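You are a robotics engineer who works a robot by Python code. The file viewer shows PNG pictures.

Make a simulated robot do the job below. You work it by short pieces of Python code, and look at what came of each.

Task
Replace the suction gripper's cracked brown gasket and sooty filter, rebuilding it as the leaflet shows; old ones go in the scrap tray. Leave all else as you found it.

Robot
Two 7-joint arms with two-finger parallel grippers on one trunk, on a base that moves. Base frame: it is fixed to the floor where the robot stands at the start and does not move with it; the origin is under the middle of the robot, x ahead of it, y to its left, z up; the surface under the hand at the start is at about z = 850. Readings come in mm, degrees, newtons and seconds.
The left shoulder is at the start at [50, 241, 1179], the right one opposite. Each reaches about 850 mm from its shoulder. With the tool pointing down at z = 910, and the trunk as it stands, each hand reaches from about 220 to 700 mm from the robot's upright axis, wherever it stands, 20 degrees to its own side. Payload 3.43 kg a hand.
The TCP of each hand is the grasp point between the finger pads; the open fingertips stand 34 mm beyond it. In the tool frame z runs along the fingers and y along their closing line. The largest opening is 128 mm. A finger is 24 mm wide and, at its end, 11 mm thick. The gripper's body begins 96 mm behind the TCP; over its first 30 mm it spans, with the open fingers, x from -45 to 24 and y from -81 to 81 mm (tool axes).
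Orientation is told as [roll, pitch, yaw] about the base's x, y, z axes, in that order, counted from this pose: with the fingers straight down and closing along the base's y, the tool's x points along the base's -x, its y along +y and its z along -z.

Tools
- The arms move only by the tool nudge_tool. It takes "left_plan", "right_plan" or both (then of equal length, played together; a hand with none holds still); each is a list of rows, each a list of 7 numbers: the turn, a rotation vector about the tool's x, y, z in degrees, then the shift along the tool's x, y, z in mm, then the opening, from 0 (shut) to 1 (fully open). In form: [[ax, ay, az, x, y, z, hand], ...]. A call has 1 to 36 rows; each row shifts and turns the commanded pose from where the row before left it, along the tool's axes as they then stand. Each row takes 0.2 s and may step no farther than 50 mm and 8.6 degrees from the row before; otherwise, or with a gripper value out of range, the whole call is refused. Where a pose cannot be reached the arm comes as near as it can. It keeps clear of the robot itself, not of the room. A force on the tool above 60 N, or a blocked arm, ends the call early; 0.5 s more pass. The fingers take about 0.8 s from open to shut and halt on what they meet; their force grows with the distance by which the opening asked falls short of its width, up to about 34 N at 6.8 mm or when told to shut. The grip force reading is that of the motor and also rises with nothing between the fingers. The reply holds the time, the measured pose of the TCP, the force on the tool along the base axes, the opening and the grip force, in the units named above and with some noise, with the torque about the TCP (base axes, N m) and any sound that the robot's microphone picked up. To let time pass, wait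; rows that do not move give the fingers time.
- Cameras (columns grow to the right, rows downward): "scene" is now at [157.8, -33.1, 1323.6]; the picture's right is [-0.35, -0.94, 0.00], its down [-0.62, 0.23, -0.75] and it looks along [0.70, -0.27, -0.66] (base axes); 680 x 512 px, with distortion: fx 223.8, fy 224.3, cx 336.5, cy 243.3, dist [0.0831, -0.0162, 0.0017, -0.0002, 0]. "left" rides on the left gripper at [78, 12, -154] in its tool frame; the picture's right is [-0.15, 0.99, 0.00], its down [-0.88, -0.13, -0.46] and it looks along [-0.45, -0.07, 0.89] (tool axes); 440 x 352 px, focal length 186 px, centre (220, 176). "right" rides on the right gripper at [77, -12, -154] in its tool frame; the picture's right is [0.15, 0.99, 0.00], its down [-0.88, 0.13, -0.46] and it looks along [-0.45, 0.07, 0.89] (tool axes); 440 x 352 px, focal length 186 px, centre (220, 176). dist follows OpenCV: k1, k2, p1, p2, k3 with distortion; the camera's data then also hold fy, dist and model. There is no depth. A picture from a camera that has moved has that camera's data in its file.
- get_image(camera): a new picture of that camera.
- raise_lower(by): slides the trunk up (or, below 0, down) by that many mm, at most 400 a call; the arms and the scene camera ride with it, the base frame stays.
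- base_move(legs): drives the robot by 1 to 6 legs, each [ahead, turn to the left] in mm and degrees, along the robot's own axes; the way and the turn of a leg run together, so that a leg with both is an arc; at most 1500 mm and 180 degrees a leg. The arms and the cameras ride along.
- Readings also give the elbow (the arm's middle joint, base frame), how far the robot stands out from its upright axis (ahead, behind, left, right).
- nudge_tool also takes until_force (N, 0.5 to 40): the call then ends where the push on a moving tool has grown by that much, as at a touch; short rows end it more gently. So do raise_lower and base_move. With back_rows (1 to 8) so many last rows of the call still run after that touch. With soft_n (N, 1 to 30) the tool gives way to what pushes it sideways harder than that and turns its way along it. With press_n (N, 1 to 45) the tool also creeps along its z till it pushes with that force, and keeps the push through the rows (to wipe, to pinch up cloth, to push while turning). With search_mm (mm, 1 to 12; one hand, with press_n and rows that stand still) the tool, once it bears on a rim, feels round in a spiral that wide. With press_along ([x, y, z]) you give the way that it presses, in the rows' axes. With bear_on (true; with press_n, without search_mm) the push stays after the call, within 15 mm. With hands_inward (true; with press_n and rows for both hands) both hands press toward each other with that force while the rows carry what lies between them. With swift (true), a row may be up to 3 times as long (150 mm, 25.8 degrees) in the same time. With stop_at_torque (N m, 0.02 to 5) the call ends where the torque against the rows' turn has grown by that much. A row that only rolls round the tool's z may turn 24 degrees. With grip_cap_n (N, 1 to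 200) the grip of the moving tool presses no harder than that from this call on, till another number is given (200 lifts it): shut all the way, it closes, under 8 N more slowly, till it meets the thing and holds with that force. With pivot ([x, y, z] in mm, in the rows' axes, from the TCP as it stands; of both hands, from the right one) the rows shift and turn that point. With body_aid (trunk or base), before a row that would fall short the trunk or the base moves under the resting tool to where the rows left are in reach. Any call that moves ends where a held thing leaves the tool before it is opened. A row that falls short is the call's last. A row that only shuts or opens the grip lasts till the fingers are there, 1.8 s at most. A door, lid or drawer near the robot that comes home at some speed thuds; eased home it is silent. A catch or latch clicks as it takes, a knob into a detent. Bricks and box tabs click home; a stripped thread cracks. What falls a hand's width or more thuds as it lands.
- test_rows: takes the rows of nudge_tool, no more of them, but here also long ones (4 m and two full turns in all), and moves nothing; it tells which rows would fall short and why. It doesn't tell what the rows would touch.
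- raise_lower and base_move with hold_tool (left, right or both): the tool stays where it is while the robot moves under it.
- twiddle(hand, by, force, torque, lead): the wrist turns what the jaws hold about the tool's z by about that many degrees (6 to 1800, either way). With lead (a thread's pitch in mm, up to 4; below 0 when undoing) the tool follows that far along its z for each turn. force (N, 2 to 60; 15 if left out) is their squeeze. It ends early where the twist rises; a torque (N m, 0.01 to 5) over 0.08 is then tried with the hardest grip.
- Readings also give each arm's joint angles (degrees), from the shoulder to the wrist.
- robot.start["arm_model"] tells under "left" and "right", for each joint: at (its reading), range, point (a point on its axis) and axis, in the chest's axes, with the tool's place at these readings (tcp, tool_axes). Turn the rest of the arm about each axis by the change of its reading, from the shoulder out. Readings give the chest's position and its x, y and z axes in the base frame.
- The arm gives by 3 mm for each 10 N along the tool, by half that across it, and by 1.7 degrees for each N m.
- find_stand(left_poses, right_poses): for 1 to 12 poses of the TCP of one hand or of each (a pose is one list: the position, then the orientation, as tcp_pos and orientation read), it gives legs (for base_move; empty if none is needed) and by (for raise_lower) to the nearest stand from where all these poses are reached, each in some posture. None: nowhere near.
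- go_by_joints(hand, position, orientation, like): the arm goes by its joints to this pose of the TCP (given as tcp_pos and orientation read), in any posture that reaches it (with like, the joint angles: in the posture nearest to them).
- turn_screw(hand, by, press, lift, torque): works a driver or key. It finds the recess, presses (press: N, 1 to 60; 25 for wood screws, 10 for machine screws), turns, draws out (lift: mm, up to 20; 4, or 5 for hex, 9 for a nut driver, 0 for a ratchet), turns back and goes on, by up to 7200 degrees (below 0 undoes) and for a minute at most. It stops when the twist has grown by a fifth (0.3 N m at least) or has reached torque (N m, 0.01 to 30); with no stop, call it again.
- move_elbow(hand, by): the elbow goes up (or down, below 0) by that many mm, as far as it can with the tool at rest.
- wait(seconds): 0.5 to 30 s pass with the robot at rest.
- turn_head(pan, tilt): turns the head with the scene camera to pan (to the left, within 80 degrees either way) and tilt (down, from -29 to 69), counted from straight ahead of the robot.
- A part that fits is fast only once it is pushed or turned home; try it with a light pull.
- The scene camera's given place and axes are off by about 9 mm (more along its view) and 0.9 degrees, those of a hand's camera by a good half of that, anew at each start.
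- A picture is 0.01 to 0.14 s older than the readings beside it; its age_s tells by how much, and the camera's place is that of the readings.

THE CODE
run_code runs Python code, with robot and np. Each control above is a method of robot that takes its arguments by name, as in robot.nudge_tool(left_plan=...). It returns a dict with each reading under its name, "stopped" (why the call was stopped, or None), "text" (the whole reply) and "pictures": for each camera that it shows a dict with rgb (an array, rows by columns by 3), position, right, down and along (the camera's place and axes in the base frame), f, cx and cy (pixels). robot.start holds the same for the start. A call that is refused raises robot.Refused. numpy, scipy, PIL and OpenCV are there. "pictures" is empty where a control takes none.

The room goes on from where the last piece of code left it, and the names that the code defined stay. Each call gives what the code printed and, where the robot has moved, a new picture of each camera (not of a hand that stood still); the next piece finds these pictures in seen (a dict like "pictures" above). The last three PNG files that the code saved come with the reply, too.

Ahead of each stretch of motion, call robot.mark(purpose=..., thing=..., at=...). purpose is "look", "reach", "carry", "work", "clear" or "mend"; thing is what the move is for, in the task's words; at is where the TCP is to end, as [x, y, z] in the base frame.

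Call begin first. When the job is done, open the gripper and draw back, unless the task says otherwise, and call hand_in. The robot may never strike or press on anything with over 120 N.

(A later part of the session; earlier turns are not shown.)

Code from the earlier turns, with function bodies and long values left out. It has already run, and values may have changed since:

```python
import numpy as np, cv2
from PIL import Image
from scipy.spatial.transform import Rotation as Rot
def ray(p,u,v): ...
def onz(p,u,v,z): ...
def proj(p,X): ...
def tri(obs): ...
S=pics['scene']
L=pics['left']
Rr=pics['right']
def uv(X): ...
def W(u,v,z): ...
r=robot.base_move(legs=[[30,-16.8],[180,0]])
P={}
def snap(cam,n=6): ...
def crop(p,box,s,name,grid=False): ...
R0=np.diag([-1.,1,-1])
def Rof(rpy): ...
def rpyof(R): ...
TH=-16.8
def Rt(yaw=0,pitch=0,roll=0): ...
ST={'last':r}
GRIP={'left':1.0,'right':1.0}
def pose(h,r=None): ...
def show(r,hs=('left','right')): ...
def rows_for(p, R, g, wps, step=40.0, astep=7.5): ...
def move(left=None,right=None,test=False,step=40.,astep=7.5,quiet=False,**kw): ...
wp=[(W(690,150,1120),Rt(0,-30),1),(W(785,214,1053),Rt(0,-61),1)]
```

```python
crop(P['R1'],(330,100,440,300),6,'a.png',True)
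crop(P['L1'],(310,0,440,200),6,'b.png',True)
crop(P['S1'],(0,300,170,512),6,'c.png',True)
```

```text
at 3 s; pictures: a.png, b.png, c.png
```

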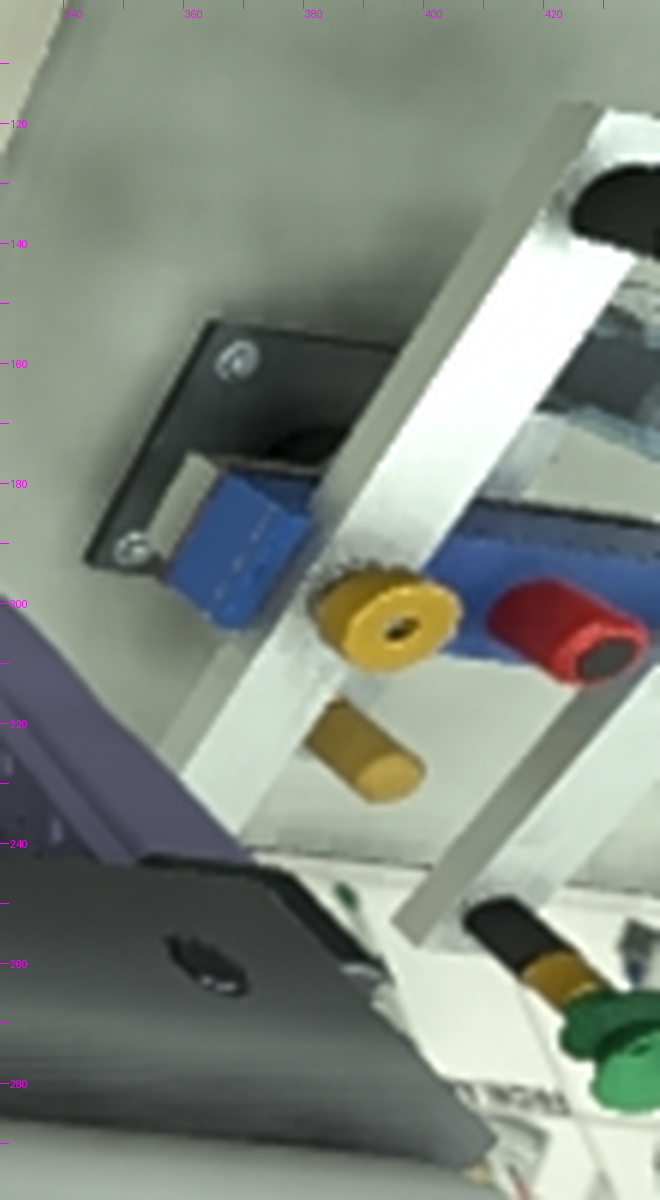

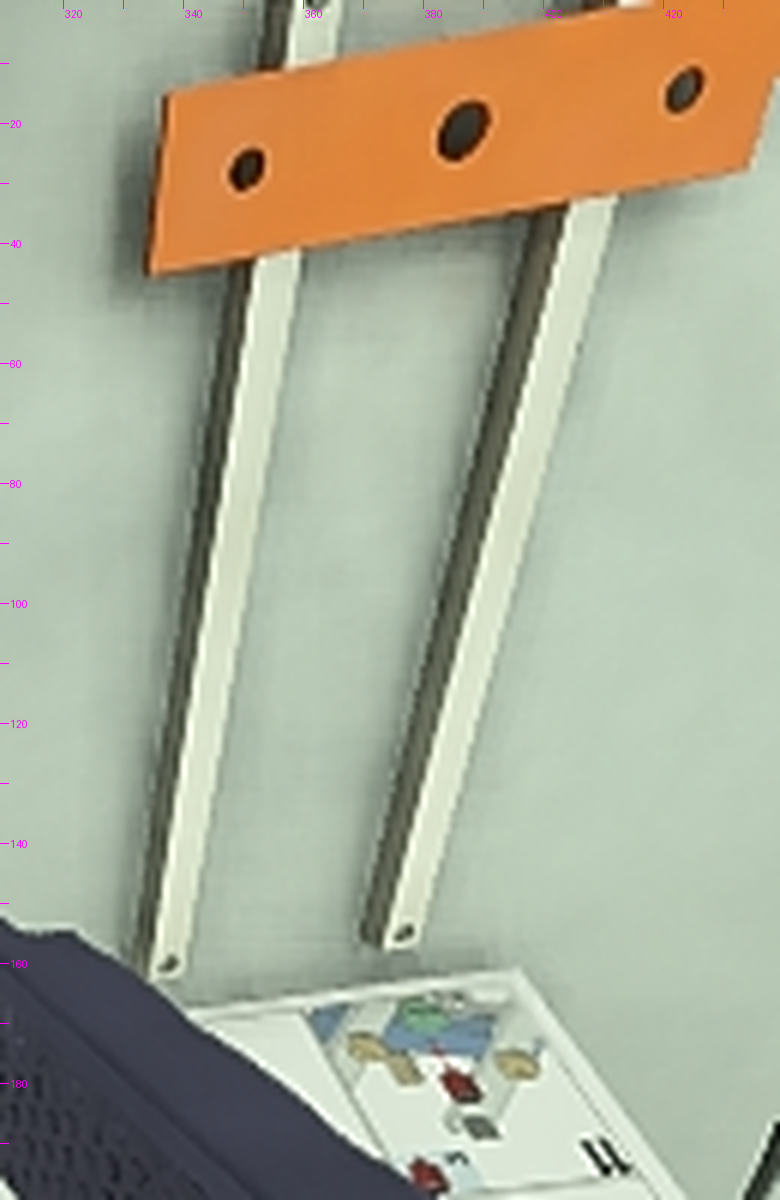

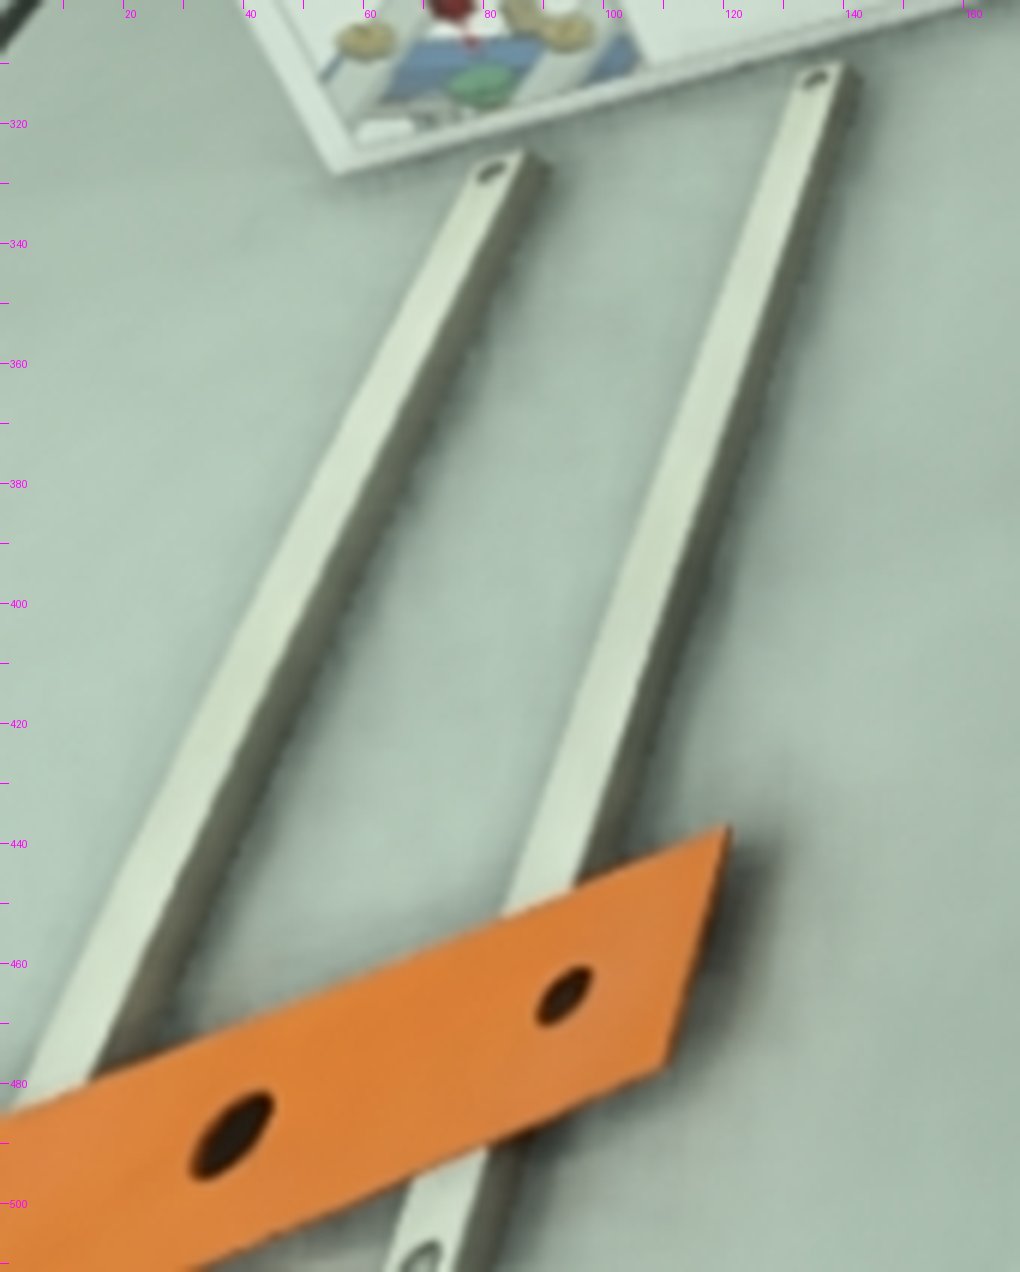

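```python
from scipy.optimize import least_squares
from scipy.sparse import lil_matrix
OBS={}
def add(view,box,s,sig=0.4,**pts):
    for n,(X,Y) in pts.items(): OBS[(view,n)]=(box[0]+X/s-0.5,box[1]+Y/s-0.5,sig)
add('S0',(280,170),8,cFL=(187,587),cFR=(627,568),cBR=(546,150),nL=(216,428),nR=(577,413),red=(398,413),sBL=(792,396))
add('S0',(140,100),3,0.5,gL=(100,559),gM=(179,554),gR=(255,549),sFL=(785,565),sFR=(1122,551),fil=(932,497),bBL=(235,369),bBR=(315,367),bFL=(98,600),bFR=(222,598))
add('L0',(0,110),4,cFR=(380,288),cFL=(660,322),nL=(675,464),gR=(1055,265),gM=(1149,277),bFR=(1094,211),sFL=(306,92),fil=(36,146),h2=(24,402),h1=(130,413))
add('R0',(80,80),3.5,sFR=(108,67),sFL=(581,281),fil=(336,269),gR=(1077,571),gM=(1135,595),gL=(1190,619),bFR=(1132,538),bFL=(1217,577),kFR=(657,481))
add('S1',(310,220),6,sBL=(137,259),sBR=(637,120),sFR=(1134,625),sFL=(445,903),h1=(494,209),h2=(620,173),fil=(733,601))
add('S1',(200,220),6,cFL=(166,931),cFR=(701,722),cBL=(168,216),cBR=(522,131),nL=(206,558),nR=(608,430),red=(413,486))
add('S1',(0,300),6,bBL=(490,172),bBR=(815,79),gR=(565,996),gM=(233,1136))
add('L1',(0,20),7,sFL=(724,164),sBR=(376,1209),h1=(588,1103),h2=(407,1129),fil=(267,427),cFR=(986,167))
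add('L1',(110,0),6,cFL=(765,153),cBL=(849,1130),cBR=(449,1181),nL=(800,707),nR=(372,774),red=(582,742),kFR=(444,586))
add('L1',(310,0),6,gR=(247,169),gM=(464,130),gL=(684,90),bBR=(169,964),bBL=(404,933))
add('R1',(160,45),6,sFR=(129,126),sFL=(1070,285),sBR=(90,972),sBL=(765,1051),h1=(358,939),h2=(174,916),fil=(614,379))
add('R1',(330,100),6,kFR=(237,360),nR=(402,626),red=(606,657))
CAL={c:np.zeros(6) for c in ('scene','left','right')}
VC={}
def corr(p,e=None,ve=None):
    e=CAL[p['cam']] if e is None else e
    if ve is not None: e=e+ve
    M=np.array([p['right'],p['down'],p['along']],float).T
    u_,_,vt=np.linalg.svd(M); M=u_@vt
    q=dict(p); q['position']=np.array(p['position'])+M@e[:3]
    M2=M@Rot.from_rotvec(e[3:],degrees=True).as_matrix()
    q['right'],q['down'],q['along']=M2.T
    return q
def C(v): return corr(P[v],ve=VC.get(v))
SAME=[['sFL','sFR','sBL','sBR','h1','h2'],['gL','gM','gR'],['bBL','bBR','bFL','bFR'],['cFL','cFR','cBL','cBR']]
PRI=[]  # (name, axis vector, value, sigma)
PT={}
def BA(vs=(0.4,0.05),verbose=True):
    cnt={}
    for (v,n) in OBS: cnt.setdefault(n,[]).append(v)
    names=[n for n in cnt if len(cnt[n])>1]; views=sorted({v for v,n in OBS}); cams=list(CAL)
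    X0=[PT[n] if n in PT else tri([(C(v),*OBS[(v,n)][:2]) for v in cnt[n]])[0] for n in names]
    x0=np.concatenate([np.concatenate([CAL[c] for c in cams]),np.concatenate([VC.get(v,np.zeros(6)) for v in views]),np.ravel(X0)])
    nv=len(views)
    obs=[(v,n,o) for (v,n),o in OBS.items() if n in names]
    def un(x): return {c:x[6*i:6*i+6] for i,c in enumerate(cams)},{v:x[18+6*i:24+6*i] for i,v in enumerate(views)},{n:x[18+6*nv+3*i:21+6*nv+3*i] for i,n in enumerate(names)}
    def f(x):
        e,ve,X=un(x); cc={v:corr(P[v],e[P[v]['cam']],ve[v]) for v in views}
        res=[(proj(cc[v],X[n])-o[:2])/o[2] for v,n,o in obs]
        for c in cams: res.append(e[c]/(np.array([5,5,8,.6,.6,.6]) if c=='scene' else np.array([3,3,4,.4,.4,.4])))
        for v in views: res.append(ve[v]/np.array([vs[0]]*3+[vs[1]]*3))
        for g in SAME:
            zz=np.array([X[n][2] for n in g if n in X]); res.append((zz-zz.mean())/0.3)
        for n,a,val,s in PRI:
            if n in X: res.append([(X[n]@a-val)/s])
        return np.concatenate(res)
    s=least_squares(f,x0,loss='soft_l1',f_scale=1.5)
    e,ve,X=un(s.x); CAL.update(e); VC.update(ve); PT.update(X)
    cov=np.linalg.inv(s.jac.T@s.jac); sd=np.sqrt(np.diag(cov)); se,_,sX=un(sd)
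    rr=f(s.x)[:2*len(obs)].reshape(-1,2)
    print('rms',np.sqrt((rr**2).mean()),'bad',[(v,n,np.round(q*o[2],1).tolist()) for (v,n,o),q in zip(obs,rr) if np.abs(q).max()>2.5])
    for c in cams: print(c,np.round(e[c],2).tolist(),np.round(se[c],2).tolist())
    if verbose:
        for n in (names if verbose is True else verbose): print(n,uv(X[n]),sX[n])
BA()
for a in (('S0',321,123),('S1',233.5,165)),(('S0',203,221),('S1',55.3,328.5),('L1',395.7,160.2)),(('S0',325,217.5),('S1',263.8,272.3),('L1',226.3,182.8)):
    X,e=tri([(C(v),x,y) for v,x,y in a]); print(uv(X),e)
```

```text
rms 0.46085940737036846 bad [('S0', 'bBL', [-1.4, 0.2]), ('S0', 'bFR', [-0.3, -1.8])]
scene [-3.26, -1.02, -2.45, -1.52, -0.8, 0.11] [2.37, 2.48, 3.24, 0.12, 0.19, 0.17]
left [-1.22, -0.8, 7.42, -0.39, -0.0, 0.07] [2.57, 2.24, 3.71, 0.17, 0.17, 0.18]
right [0.04, 1.26, -3.96, 0.11, 0.06, -0.16] [1.79, 2.0, 3.44, 0.21, 0.19, 0.17]
cFL [522.1  73.7 997.5] [2.8 2.6 3.7]
cFR [522.4 -46.3 997.4] [2.5 2.3 3.7]
cBR [751.3 -45.8 997.5] [3.2 2.6 3.7]
nL [635.9  73.8 964.8] [3.1 2.7 3.9]
nR [636.  -45.9 965.3] [2.8 2.4 3.7]
red [636.2  13.8 967.2] [3.  2.5 3.7]
sBL [ 770.9 -155.9  865.7] [3.4 2.5 4. ]
gL [531.  402.1 868.7] [3.9 3.9 4. ]
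gM [530.8 342.4 868.7] [3.7 3.6 4. ]
gR [531.  282.6 868.7] [3.5 3.3 4. ]
sFL [ 487.1 -156.2  865.8] [2.4 2.  3.9]
sFR [ 487.3 -426.   865.8] [2.  1.8 4. ]
fil [ 528.7 -285.6  893.7] [2.2 1.8 3.9]
bBL [787.4 386.4 866.2] [4.8 4.1 4.1]
bBR [787.6 297.1 866.2] [4.5 3.7 4.1]
bFL [492.7 387.  866.2] [4.  3.9 4.1]
bFR [491.8 296.9 866.2] [3.6 3.4 4.1]
h2 [ 741.1 -395.   865.7] [2.7 2.4 4. ]
h1 [ 740.9 -325.4  865.7] [2.8 2.3 4. ]
kFR [597.6 -34.5 859.9] [2.9 2.5 4. ]
sBR [ 771.4 -425.3  865.7] [2.8 2.5 4. ]
cBL [751.1  73.6 997.5] [3.6 2.9 3.7]
[ 834.1   18.6 1144.9] [[1.6, 1.1], [-2.9, -1.1]]
[812.8 441.4 857.8] [[-0.2, -0.2], [-0.0, 0.4], [-0.3, 0.1]]
[820.8  26.6 846.7] [[0.1, -0.2], [0.4, 0.1], [0.4, -0.1]]
at 3 s; pictures: none, as the robot has not moved
```

```python
wp=[(W(680,160,1115),Rt(0,-30),1),(W(762,222,1050),Rt(0,-62),1)]
robot.mark(purpose="look",thing="leaflet",at=W(762,222,1050).tolist())
r=move(left=wp)
print(r['pictures'].keys())
P['L2']=snap('left',8); P['S2']=snap('scene')
im=np.rot90(P['L2']['rgb'],2).copy()
crop(im,(0,90,440,352),3.5,'a.png')
def camtool(h,r,p):
    t,R=pose(h,r); M=np.array([p['right'],p['down'],p['along']],float).T
    return R.T@(np.array(p['position'])-t), R.T@M
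LOG={'left':[(robot.start,P['L0'])],'right':[(robot.start,P['R0'])]}
LOG['left'].append((r,P['L2']))
for a,b in LOG['left']: print(camtool('left',a,b)[0])
```

```text
t 5.2 stopped: None
  left uvz [ 762.1  220.7 1050.7] rpy [ -0.3 -62.1   0.3] F [ 1.  -0.2  0.4] T [0.03, 0.0, 0.05] gap 128.0 gf 0.0 q [118, 53, -125, 131, -152, 65, -80]
  | left joints allow a turn about the tool's z of: [110.0, -300.0]
dict_keys([])
[  79.3   10.1 -155.7]
[  77.6   10.6 -154.9]
at 5 s; pictures: scene, left, a.png
```

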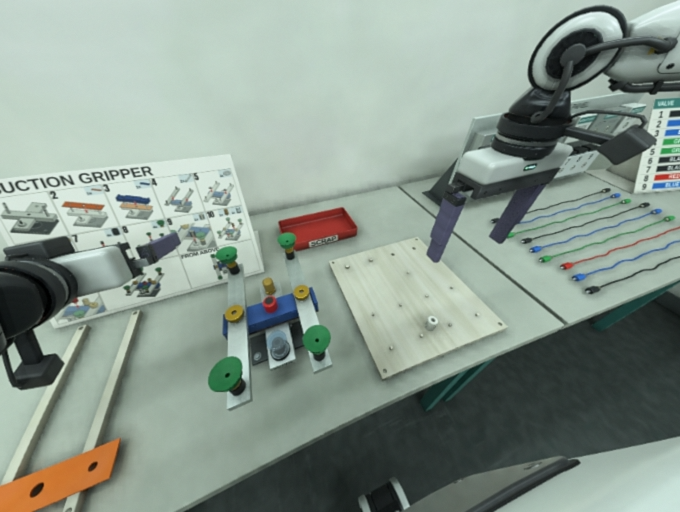

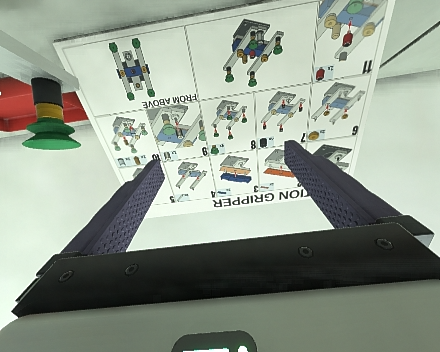

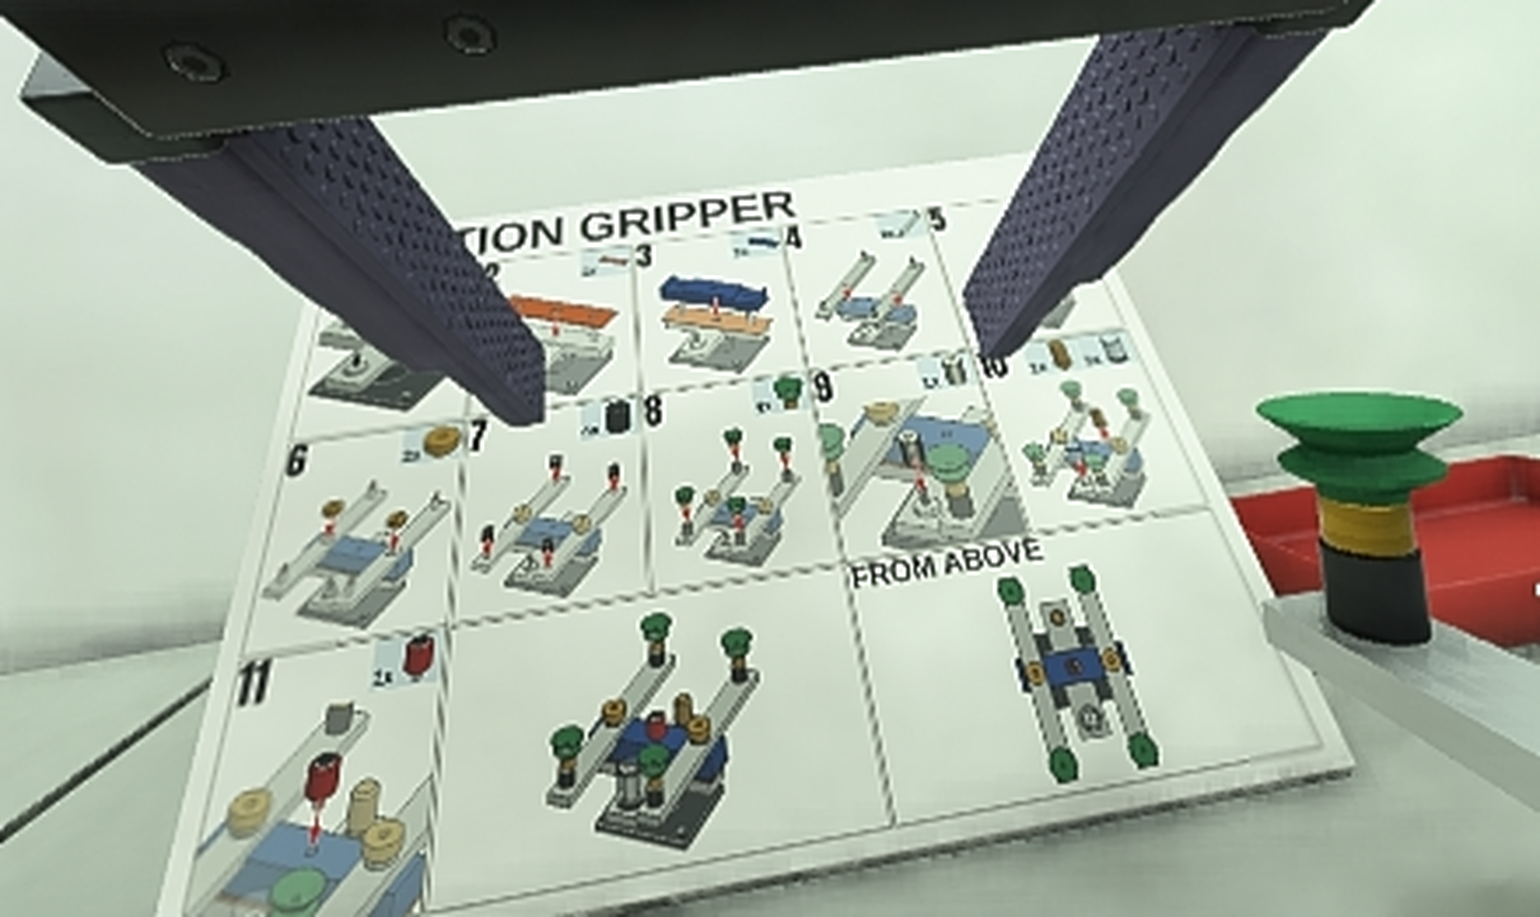

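```python
crop(im,(130,140,290,220),9,'a.png')
crop(im,(220,180,350,255),10,'b.png')
crop(P['S2'],(0,165,250,270),6,'c.png')
```

```text
at 5 s; pictures: a.png, b.png, c.png
```

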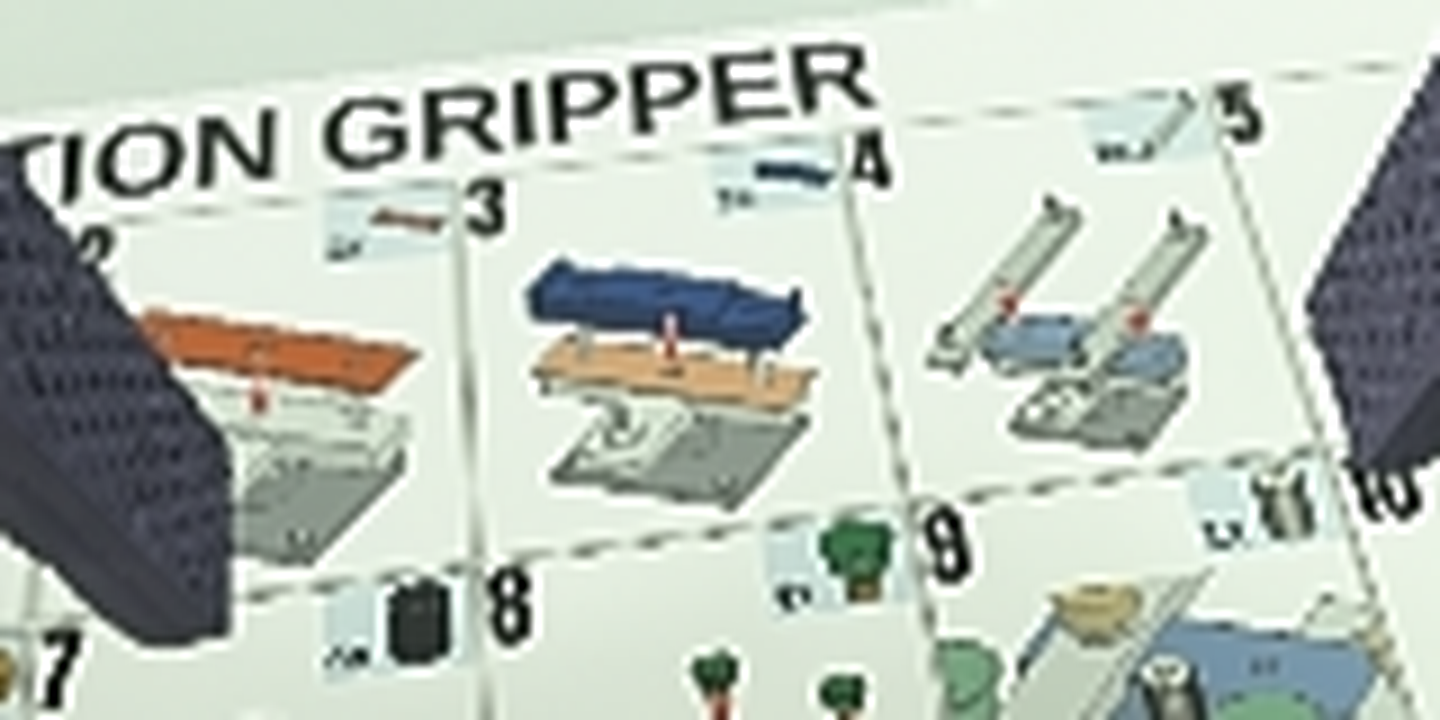

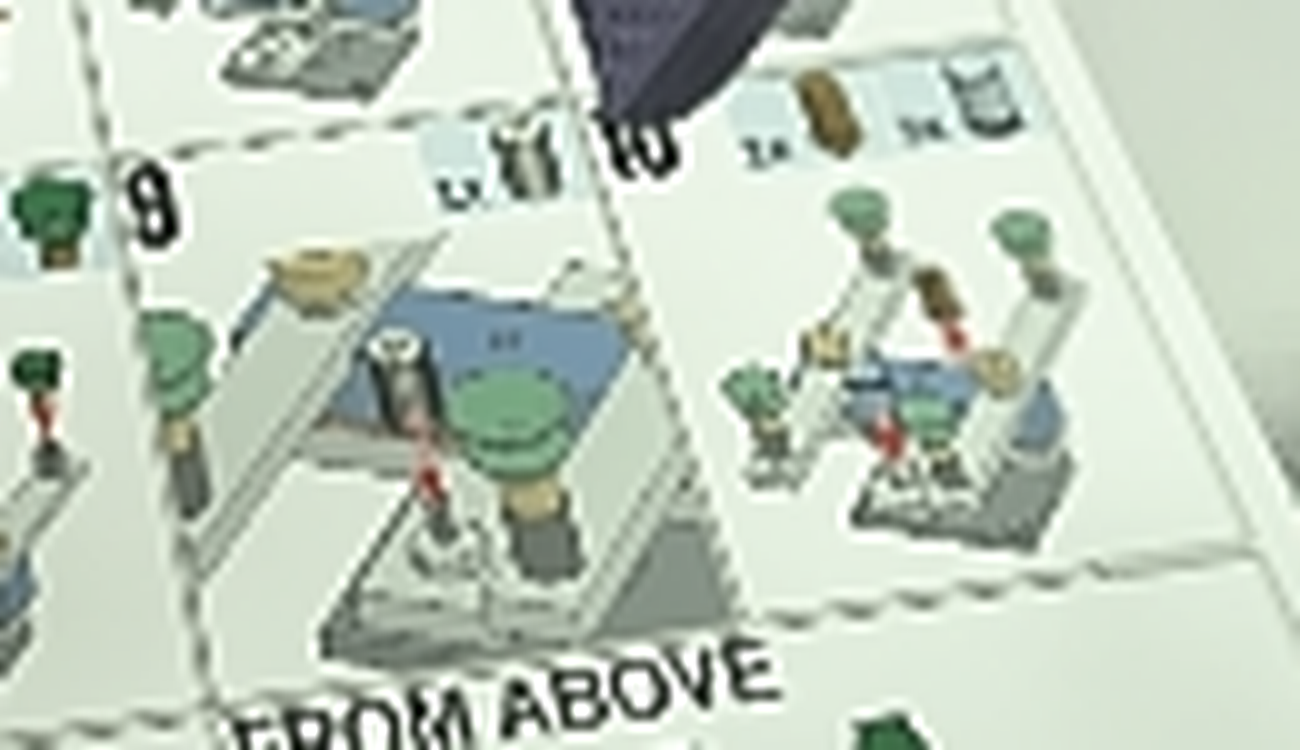

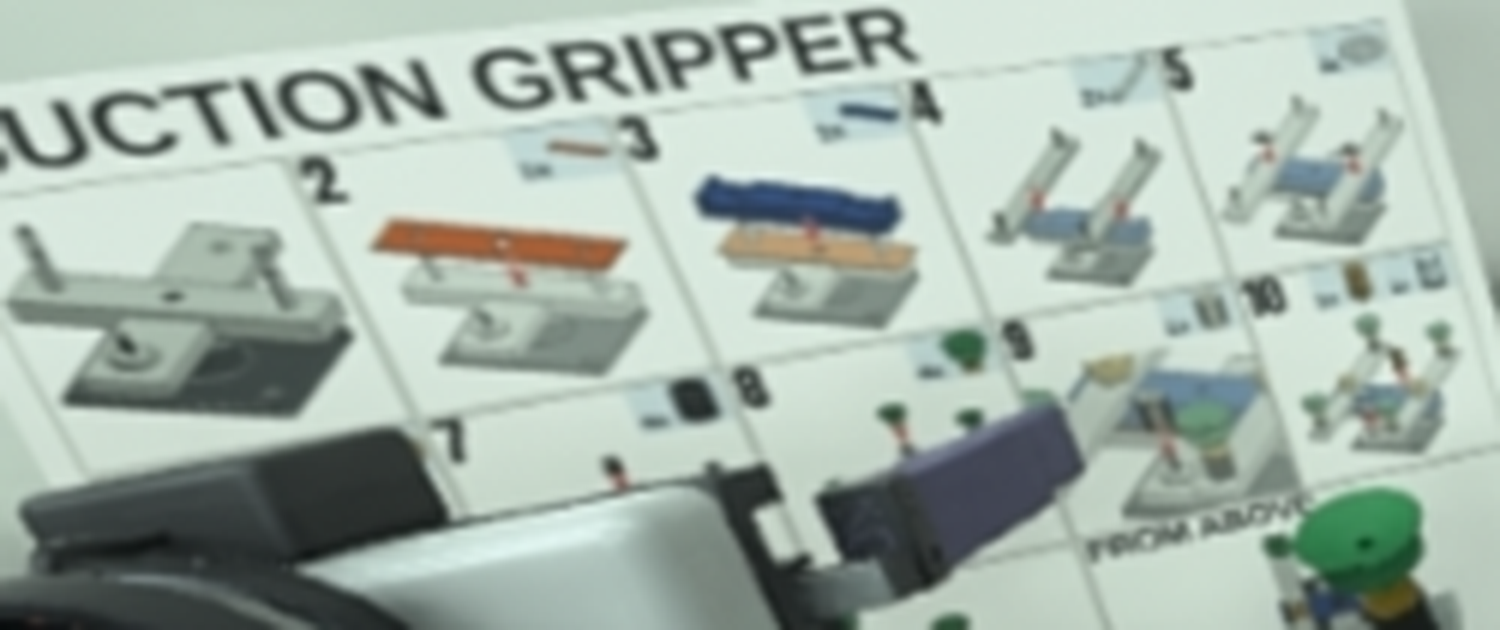

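```python
print(r['text'])
P['R2']=snap('right')
for k in ('R1','R2','S1','S2'): print(k,P[k]['position'],np.round(P[k]['along'],4).tolist())
for a,b in ((robot.start,P['R0']),(r,P['R2'])):
    t,M=camtool('right',a,b); print(t,np.round(M.T,4).tolist())
for a,b in LOG['left']:
    t,M=camtool('left',a,b); print(t,np.round(M.T,4).tolist())
crop(P['L2'],(120,125,330,215),7,'a.png',True)
crop(P['R2'],(110,125,320,215),7,'b.png',True)
crop(P['S2'],(410,180,540,275),9,'c.png',True)
```

```text
clock: 5.2
left_tcp_pos: [793.4, -9.0, 1050.7]
left_orientation: [-0.3, -62.1, -16.5]
left_force: [1.0, -0.2, 0.4]
left_wrist_torque: [0.03, 0.0, 0.05]
left_finger_gap: 128.0
left_gripper_force: 0.0
left_joint angles: [117.9, 53.2, -125.0, 130.7, -152.4, 65.2, -80.0]
left_elbow: [568.9, 333.5, 1263.3]
right_tcp_pos: [453.8, -501.1, 1062.6]
right_orientation: [0.0, 0.0, -16.9]
right_force: [0.2, 0.4, 0.0]
right_wrist_torque: [-0.01, -0.01, -0.01]
right_finger_gap: 127.8
right_gripper_force: 0.3
right_joint angles: [-16.2, 118.5, 25.0, 116.2, -62.6, 83.7, -144.9]
right_elbow: [164.9, -577.3, 1323.2]
left joints allow a turn about the tool's z of: [110.0, -300.0]
trunk travel left (down, up): [-350.0, 51.0]
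robot x, y, heading: [206.6, -57.1, -16.8]
stands out: [584.0, 280.0, 548.0, 584.0]
chest position: [204.9, -58.4, 1175.8]
chest axes: [[0.9568, -0.2907, 0.0001], [0.2907, 0.9568, 0.0001], [-0.0002, -0.0001, 1.0]]
head pan, tilt: [-20.6, 41.1]
R1 [ 376.2 -488.9 1213.5] [0.449, -0.0675, -0.8909]
R2 [ 376.2 -489.1 1214. ] [0.4501, -0.0672, -0.8904]
S1 [ 346.9 -134.9 1323.6] [0.5972, -0.4585, -0.6582]
S2 [ 346.9 -135.  1321.6] [0.5975, -0.4586, -0.6578]
[  77.   -11.3 -155.1] [[0.1487, 0.9889, -0.0018], [-0.8802, 0.1314, -0.4558], [-0.4507, 0.0694, 0.8901]]
[  77.7  -11.1 -151.4] [[0.1455, 0.9894, -0.0003], [-0.881, 0.1294, -0.4552], [-0.4502, 0.0665, 0.8904]]
[  79.3   10.1 -155.7] [[-0.147, 0.9891, 0.001], [-0.88, -0.1303, -0.457], [-0.4518, -0.068, 0.8895]]
[  77.6   10.6 -154.9] [[-0.1463, 0.9893, 0.0004], [-0.8796, -0.1299, -0.4577], [-0.4527, -0.0674, 0.8892]]
at 5 s; pictures: a.png, b.png, c.png
```

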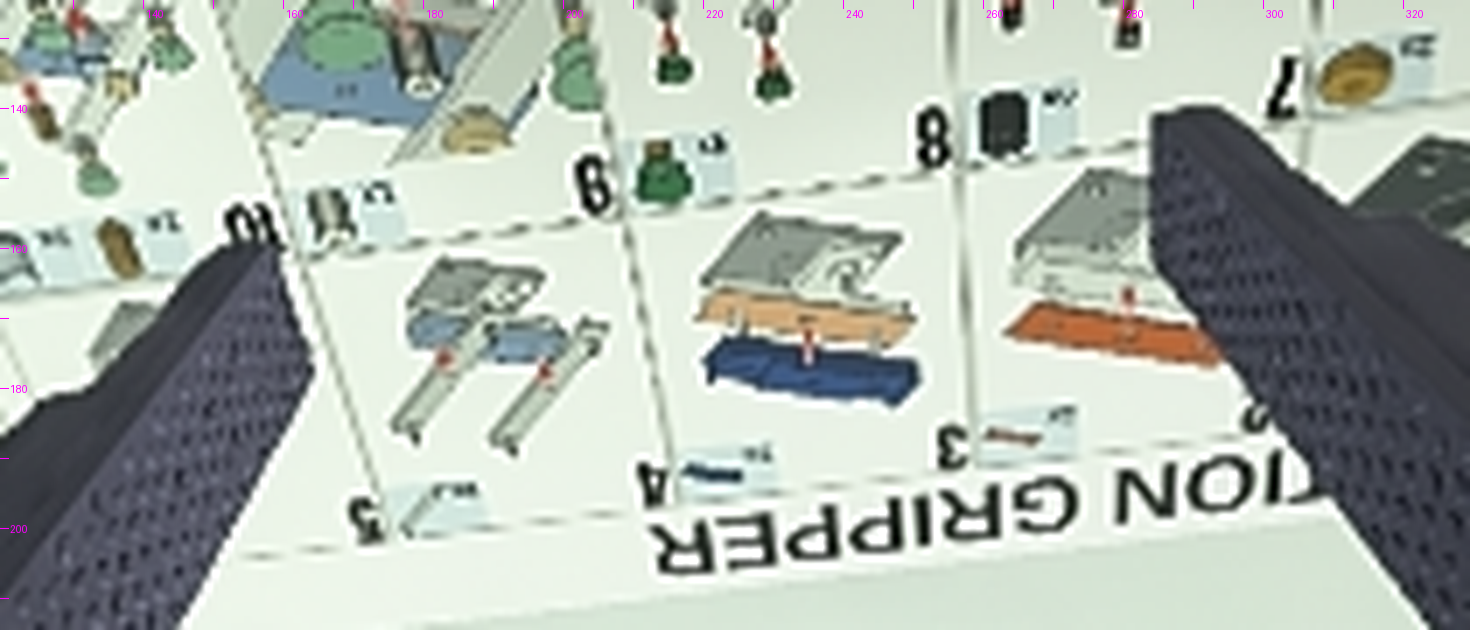

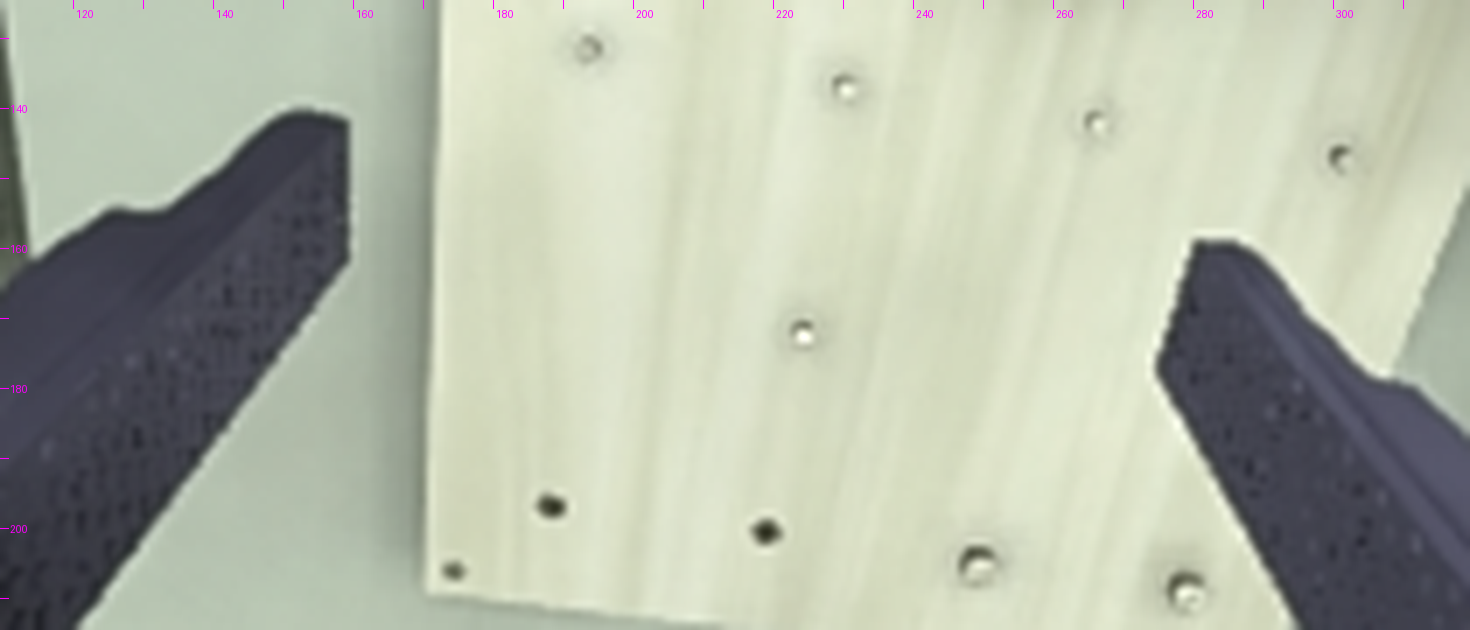

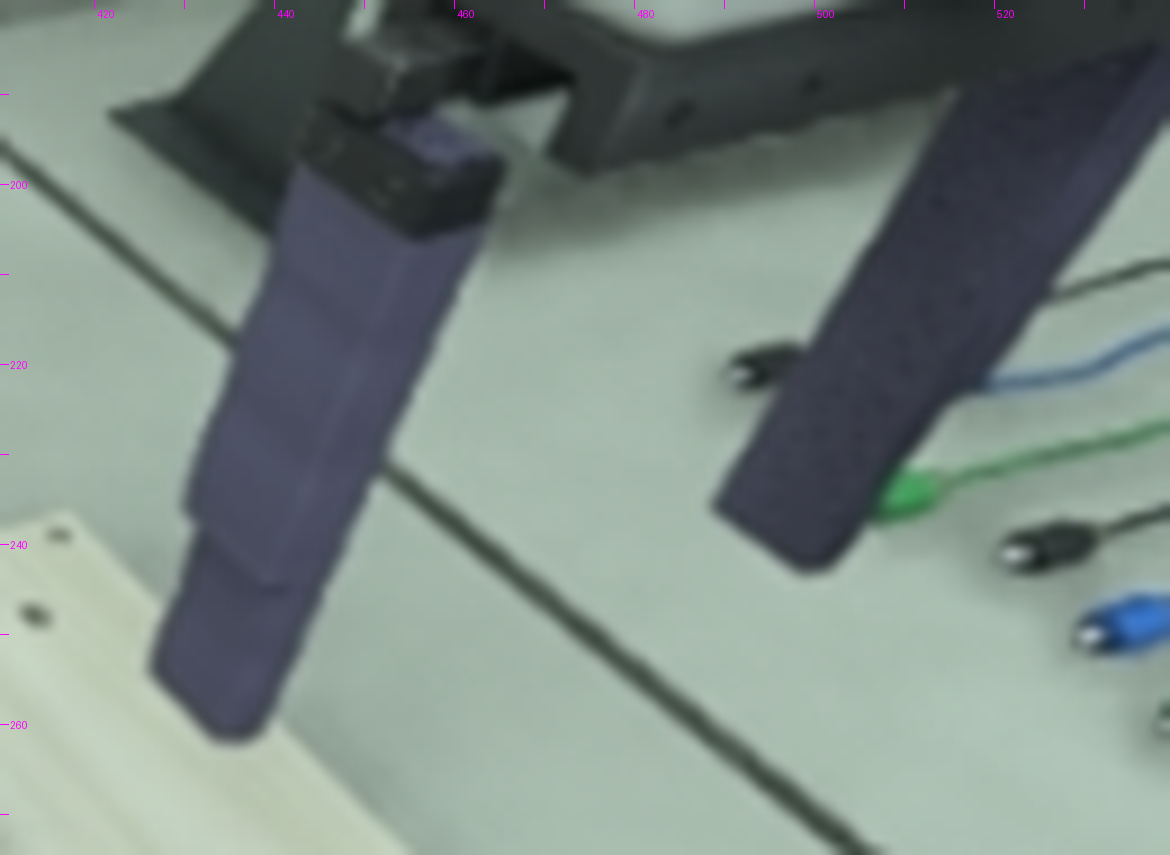

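```python
def ortho(M):
    u_,_,vt=np.linalg.svd(M); return u_@vt
MOUNT={'left':(np.array([77.5,11.5,-153.7]),ortho(np.array([[-0.1454,0.9894,0],[-0.8806,-0.1294,-0.4559],[-0.451,-0.0663,0.8901]]).T)),
       'right':(np.array([77.5,-11.5,-153.7]),ortho(np.array([[0.1454,0.9894,0],[-0.8806,0.1294,-0.4559],[-0.451,0.0663,0.8901]]).T))}
def tcp_of(p,h=None):
    h=h or p['cam']; t,M=MOUNT[h]; Mw=ortho(np.array([p['right'],p['down'],p['along']],float).T)
    R=Mw@M.T; return np.array(p['position'])-R@t,R
def pose(h,r=None):
    return tcp_of(robot.get_image(camera=h)['pictures'][h],h)
for k in ('L0','L1','L2','R0','R1','R2'):
    t,R=tcp_of(P[k]); print(k,t,uv(t),np.round(rpyof(R),2).tolist())
FO=[] # (view, handview, sx, y, px,py,sig)
def addf(view,hv,box,s,lst,sig=0.4):
    for sx,y,X,Y in lst: FO.append((view,hv,sx,y,box[0]+X/s-0.5,box[1]+Y/s-0.5,sig))
addf('L2','L2',(120,125),7,[(1,-64,278,241),(-1,-64,315,370),(1,64,1150,115),(-1,64,1150,245)])
addf('R2','R2',(110,125),7,[(1,-63.9,349,120),(-1,-63.9,349,261),(1,63.9,1195,240),(-1,63.9,1156,371)])
addf('S2','R2',(410,180),9,[(-1,-63.9,709,508),(1,-63.9,808,582)],0.6)
FP=np.array([12.,34.])
def BA(vs=(0.2,0.03),verbose=True):
    global FP
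    cnt={}
    for (v,n) in OBS: cnt.setdefault(n,[]).append(v)
    names=[n for n in cnt if len(cnt[n])>1]; views=sorted({v for v,n in OBS}); cams=list(CAL)
    X0=[PT[n] if n in PT else tri([(C(v),*OBS[(v,n)][:2]) for v in cnt[n]])[0] for n in names]
    x0=np.concatenate([np.concatenate([CAL[c] for c in cams]),np.concatenate([VC.get(v,np.zeros(6)) for v in views]),np.ravel(X0),FP])
    nv=len(views)
    obs=[(v,n,o) for (v,n),o in OBS.items() if n in names]
    HP={hv:tcp_of(P[hv]) for _,hv,*_ in FO}
    def un(x): return {c:x[6*i:6*i+6] for i,c in enumerate(cams)},{v:x[18+6*i:24+6*i] for i,v in enumerate(views)},{n:x[18+6*nv+3*i:21+6*nv+3*i] for i,n in enumerate(names)}
    def f(x):
        e,ve,X=un(x); cc={v:corr(P[v],e[P[v]['cam']],ve[v]) for v in views}
        res=[(proj(cc[v],X[n])-o[:2])/o[2] for v,n,o in obs]
        cf={v:corr(P[v],e[P[v]['cam']]) for v in {a[0] for a in FO}}
        for v,hv,sx,y,px,py,sg in FO:
            t,R=HP[hv]; res.append((proj(cf[v],t+R@np.array([sx*x[-2],y,x[-1]]))-[px,py])/sg)
        res.append([(x[-2]-12)/1.,(x[-1]-34)/0.5])
        for c in cams: res.append(e[c]/(np.array([5,5,8,.6,.6,.6]) if c=='scene' else np.array([3,3,4,.4,.4,.4])))
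        for v in views: res.append(ve[v]/np.array([vs[0]]*3+[vs[1]]*3))
        for g in SAME:
            zz=np.array([X[n][2] for n in g if n in X]); res.append((zz-zz.mean())/0.3)
        for n,a,val,s in PRI:
            if n in X: res.append([(X[n]@a-val)/s])
        return np.concatenate(res)
    s=least_squares(f,x0,loss='soft_l1',f_scale=1.5)
    e,ve,X=un(s.x); CAL.update(e); VC.update(ve); PT.update(X); FP=s.x[-2:]
    cov=np.linalg.inv(s.jac.T@s.jac); sd=np.sqrt(np.diag(cov)); se,_,sX=un(sd)
    ff=f(s.x); rr=ff[:2*len(obs)].reshape(-1,2)
    print('rms',np.sqrt((rr**2).mean()),'bad',[(v,n,np.round(q*o[2],1).tolist()) for (v,n,o),q in zip(obs,rr) if np.abs(q).max()>2.5])
    print('fingers',FP,ff[2*len(obs):2*len(obs)+2*len(FO)])
    for c in cams: print(c,np.round(e[c],2).tolist(),np.round(se[c],2).tolist())
    if verbose:
        for n in (names if verbose is True else verbose): print(n,uv(X[n]),sX[n])
BA()
```

```text
L0 [ 437.8   32.2 1131.5] [ 409.8  157.4 1131.5] [-0.06, -0.16, 0.01]
L1 [ 632.6 -154.2 1130.6] [ 650.2   35.3 1130.6] [-0.09, -0.19, -16.85]
L2 [ 792.    -9.7 1051.5] [ 761.   219.6 1051.5] [-0.24, -62.21, -16.61]
R0 [ 366.5 -350.9 1060.4] [ 452.2 -230.  1060.4] [0.01, 0.01, -0.01]
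R1 [ 453.4 -500.4 1059.6] [ 578.7 -348.  1059.6] [-0.03, 0.11, -16.89]
R2 [ 453.6 -500.5 1060.2] [ 578.9 -348.1 1060.2] [0.01, 0.05, -16.89]
rms 0.543169667003401 bad [('S0', 'bBL', [-1.6, 0.2]), ('S0', 'bFR', [-0.3, -1.8])]
fingers [11.1 33.9] [-2.4 -0.8 -0.3 -0.   0.7 -0.9  0.   3.8  1.3  0.9  1.2 -0.3 -0.7  0.5 -1.1 -1.2 -0.1 -0.2 -1.5 -1.7]
scene [-2.23, 0.24, 1.38, -1.47, -1.04, 0.31] [1.01, 1.0, 0.74, 0.11, 0.11, 0.1]
left [-2.58, -1.24, 9.92, -0.65, 0.29, 0.26] [0.53, 0.6, 0.82, 0.15, 0.11, 0.09]
right [-0.38, 1.04, 1.7, -0.02, 0.22, -0.06] [0.6, 0.66, 0.81, 0.15, 0.13, 0.09]
cFL [524.3  73.9 994.7] [0.6 0.4 1. ]
cFR [524.5 -45.9 994.6] [0.5 0.5 1. ]
cBR [753.7 -45.5 994.7] [1.  0.8 1. ]
nL [638.3  74.2 962.4] [0.9 0.6 1.5]
nR [638.5 -45.5 962. ] [0.7 0.5 1. ]
red [638.8  14.2 963.9] [0.8 0.6 1.1]
sBL [ 774.  -154.8  861.7] [1.4 0.9 1.1]
gL [533.8 404.1 866.5] [1.3 1.2 1.4]
gM [533.7 344.1 866.4] [1.2 1.  1.4]
gR [533.8 284.  866.5] [1.1 0.8 1.4]
sFL [ 489.9 -155.1  861.8] [0.7 0.5 1.1]
sFR [ 489.9 -424.   861.7] [0.6 0.8 1.1]
fil [ 531.3 -284.5  889.4] [0.6 0.6 1.2]
bBL [791.8 389.6 863.8] [2.1 1.3 1.6]
bBR [791.7 299.4 863.7] [2.  1.  1.6]
bFL [495.8 389.1 863.7] [1.7 1.5 1.6]
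bFR [494.8 298.6 863.7] [1.5 1.1 1.6]
h2 [ 743.5 -393.8  861.6] [1.  1.1 1.1]
h1 [ 743.5 -324.4  861.7] [1.  0.9 1.1]
kFR [600.4 -33.5 856.5] [0.9 0.8 1.4]
sBR [ 773.8 -424.1  861.7] [1.1 1.2 1.1]
cBL [754.2  74.  994.7] [1.1 0.7 1. ]
at 5 s; pictures: none, as the robot has not moved
```

```python
def g(mm): return mm/128.
wl=[(W(700,270,1075),Rt(0,-35),1),(W(640,310,1070),Rt(0,0),g(60))]
wr=[(W(620,-170,1065),Rt(-50),g(80)),(W(638.5,-45.5,1040),Rt(-90),g(48))]
move(left=wl,right=wr,test=True)
robot.mark(purpose="reach",thing="right thumb nut",at=W(638.5,-45.5,1040).tolist())
r=move(left=wl,right=wr)
r=robot.turn_head(pan=0,tilt=52)
P['R3']=snap('right');P['L3']=snap('left');P['S3']=snap('scene')
for k in ('R3','L3'):
    t,R=tcp_of(P[k]); print(k,uv(t),np.round(rpyof(R)-[0,0,TH],2).tolist())
crop(P['R3'],(100,0,340,220),5,'a.png',True)
```

```text
13 rows; right hand would fall short: row 10, 11, 12, 13 (row 10: joint 1, 2 at its end (1 is at the shoulder); short by 5.0 mm and 1.0 degrees; another posture of the arm reaches the last pose; with body_aid the robot looks for a place from which the rows are in reach)
t 7.6 stopped: None
  left uvz [ 640.8  313.8 1070.2] rpy [0.  0.2 0.1] F [ 0.3 -0.4  0.3] T [0.0, -0.03, -0.01] gap 59.6 gf 0.0 q [134, 57, -123, 105, -67, 90, -139]
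  right uvz [ 629.  -114.7 1053.1] rpy [  0.1   0.  -69.5] F [ 0.2 -0.3  0.2] T [0.01, 0.0, 0.01] gap 64.1 gf 0.2 q [-67, 147, 82, 106, -70, 90, -40]
  | right hand out of reach, approached as far as the arm can: row 10 (row 10: joint 1, 2 at its end (1 is at the shoulder); short by 4.0 mm and 1.0 degrees)
  | left joints allow a turn about the tool's z of: [30.0, -310.0]
  | right joints allow a turn about the tool's z of: [210.0, -130.0]
R3 [ 629.3 -114.  1054.9] [0.11, 0.06, -69.19]
L3 [ 640.4  313.5 1071. ] [0.02, 0.06, 0.0]
at 9 s; pictures: scene, right, left, a.png
```

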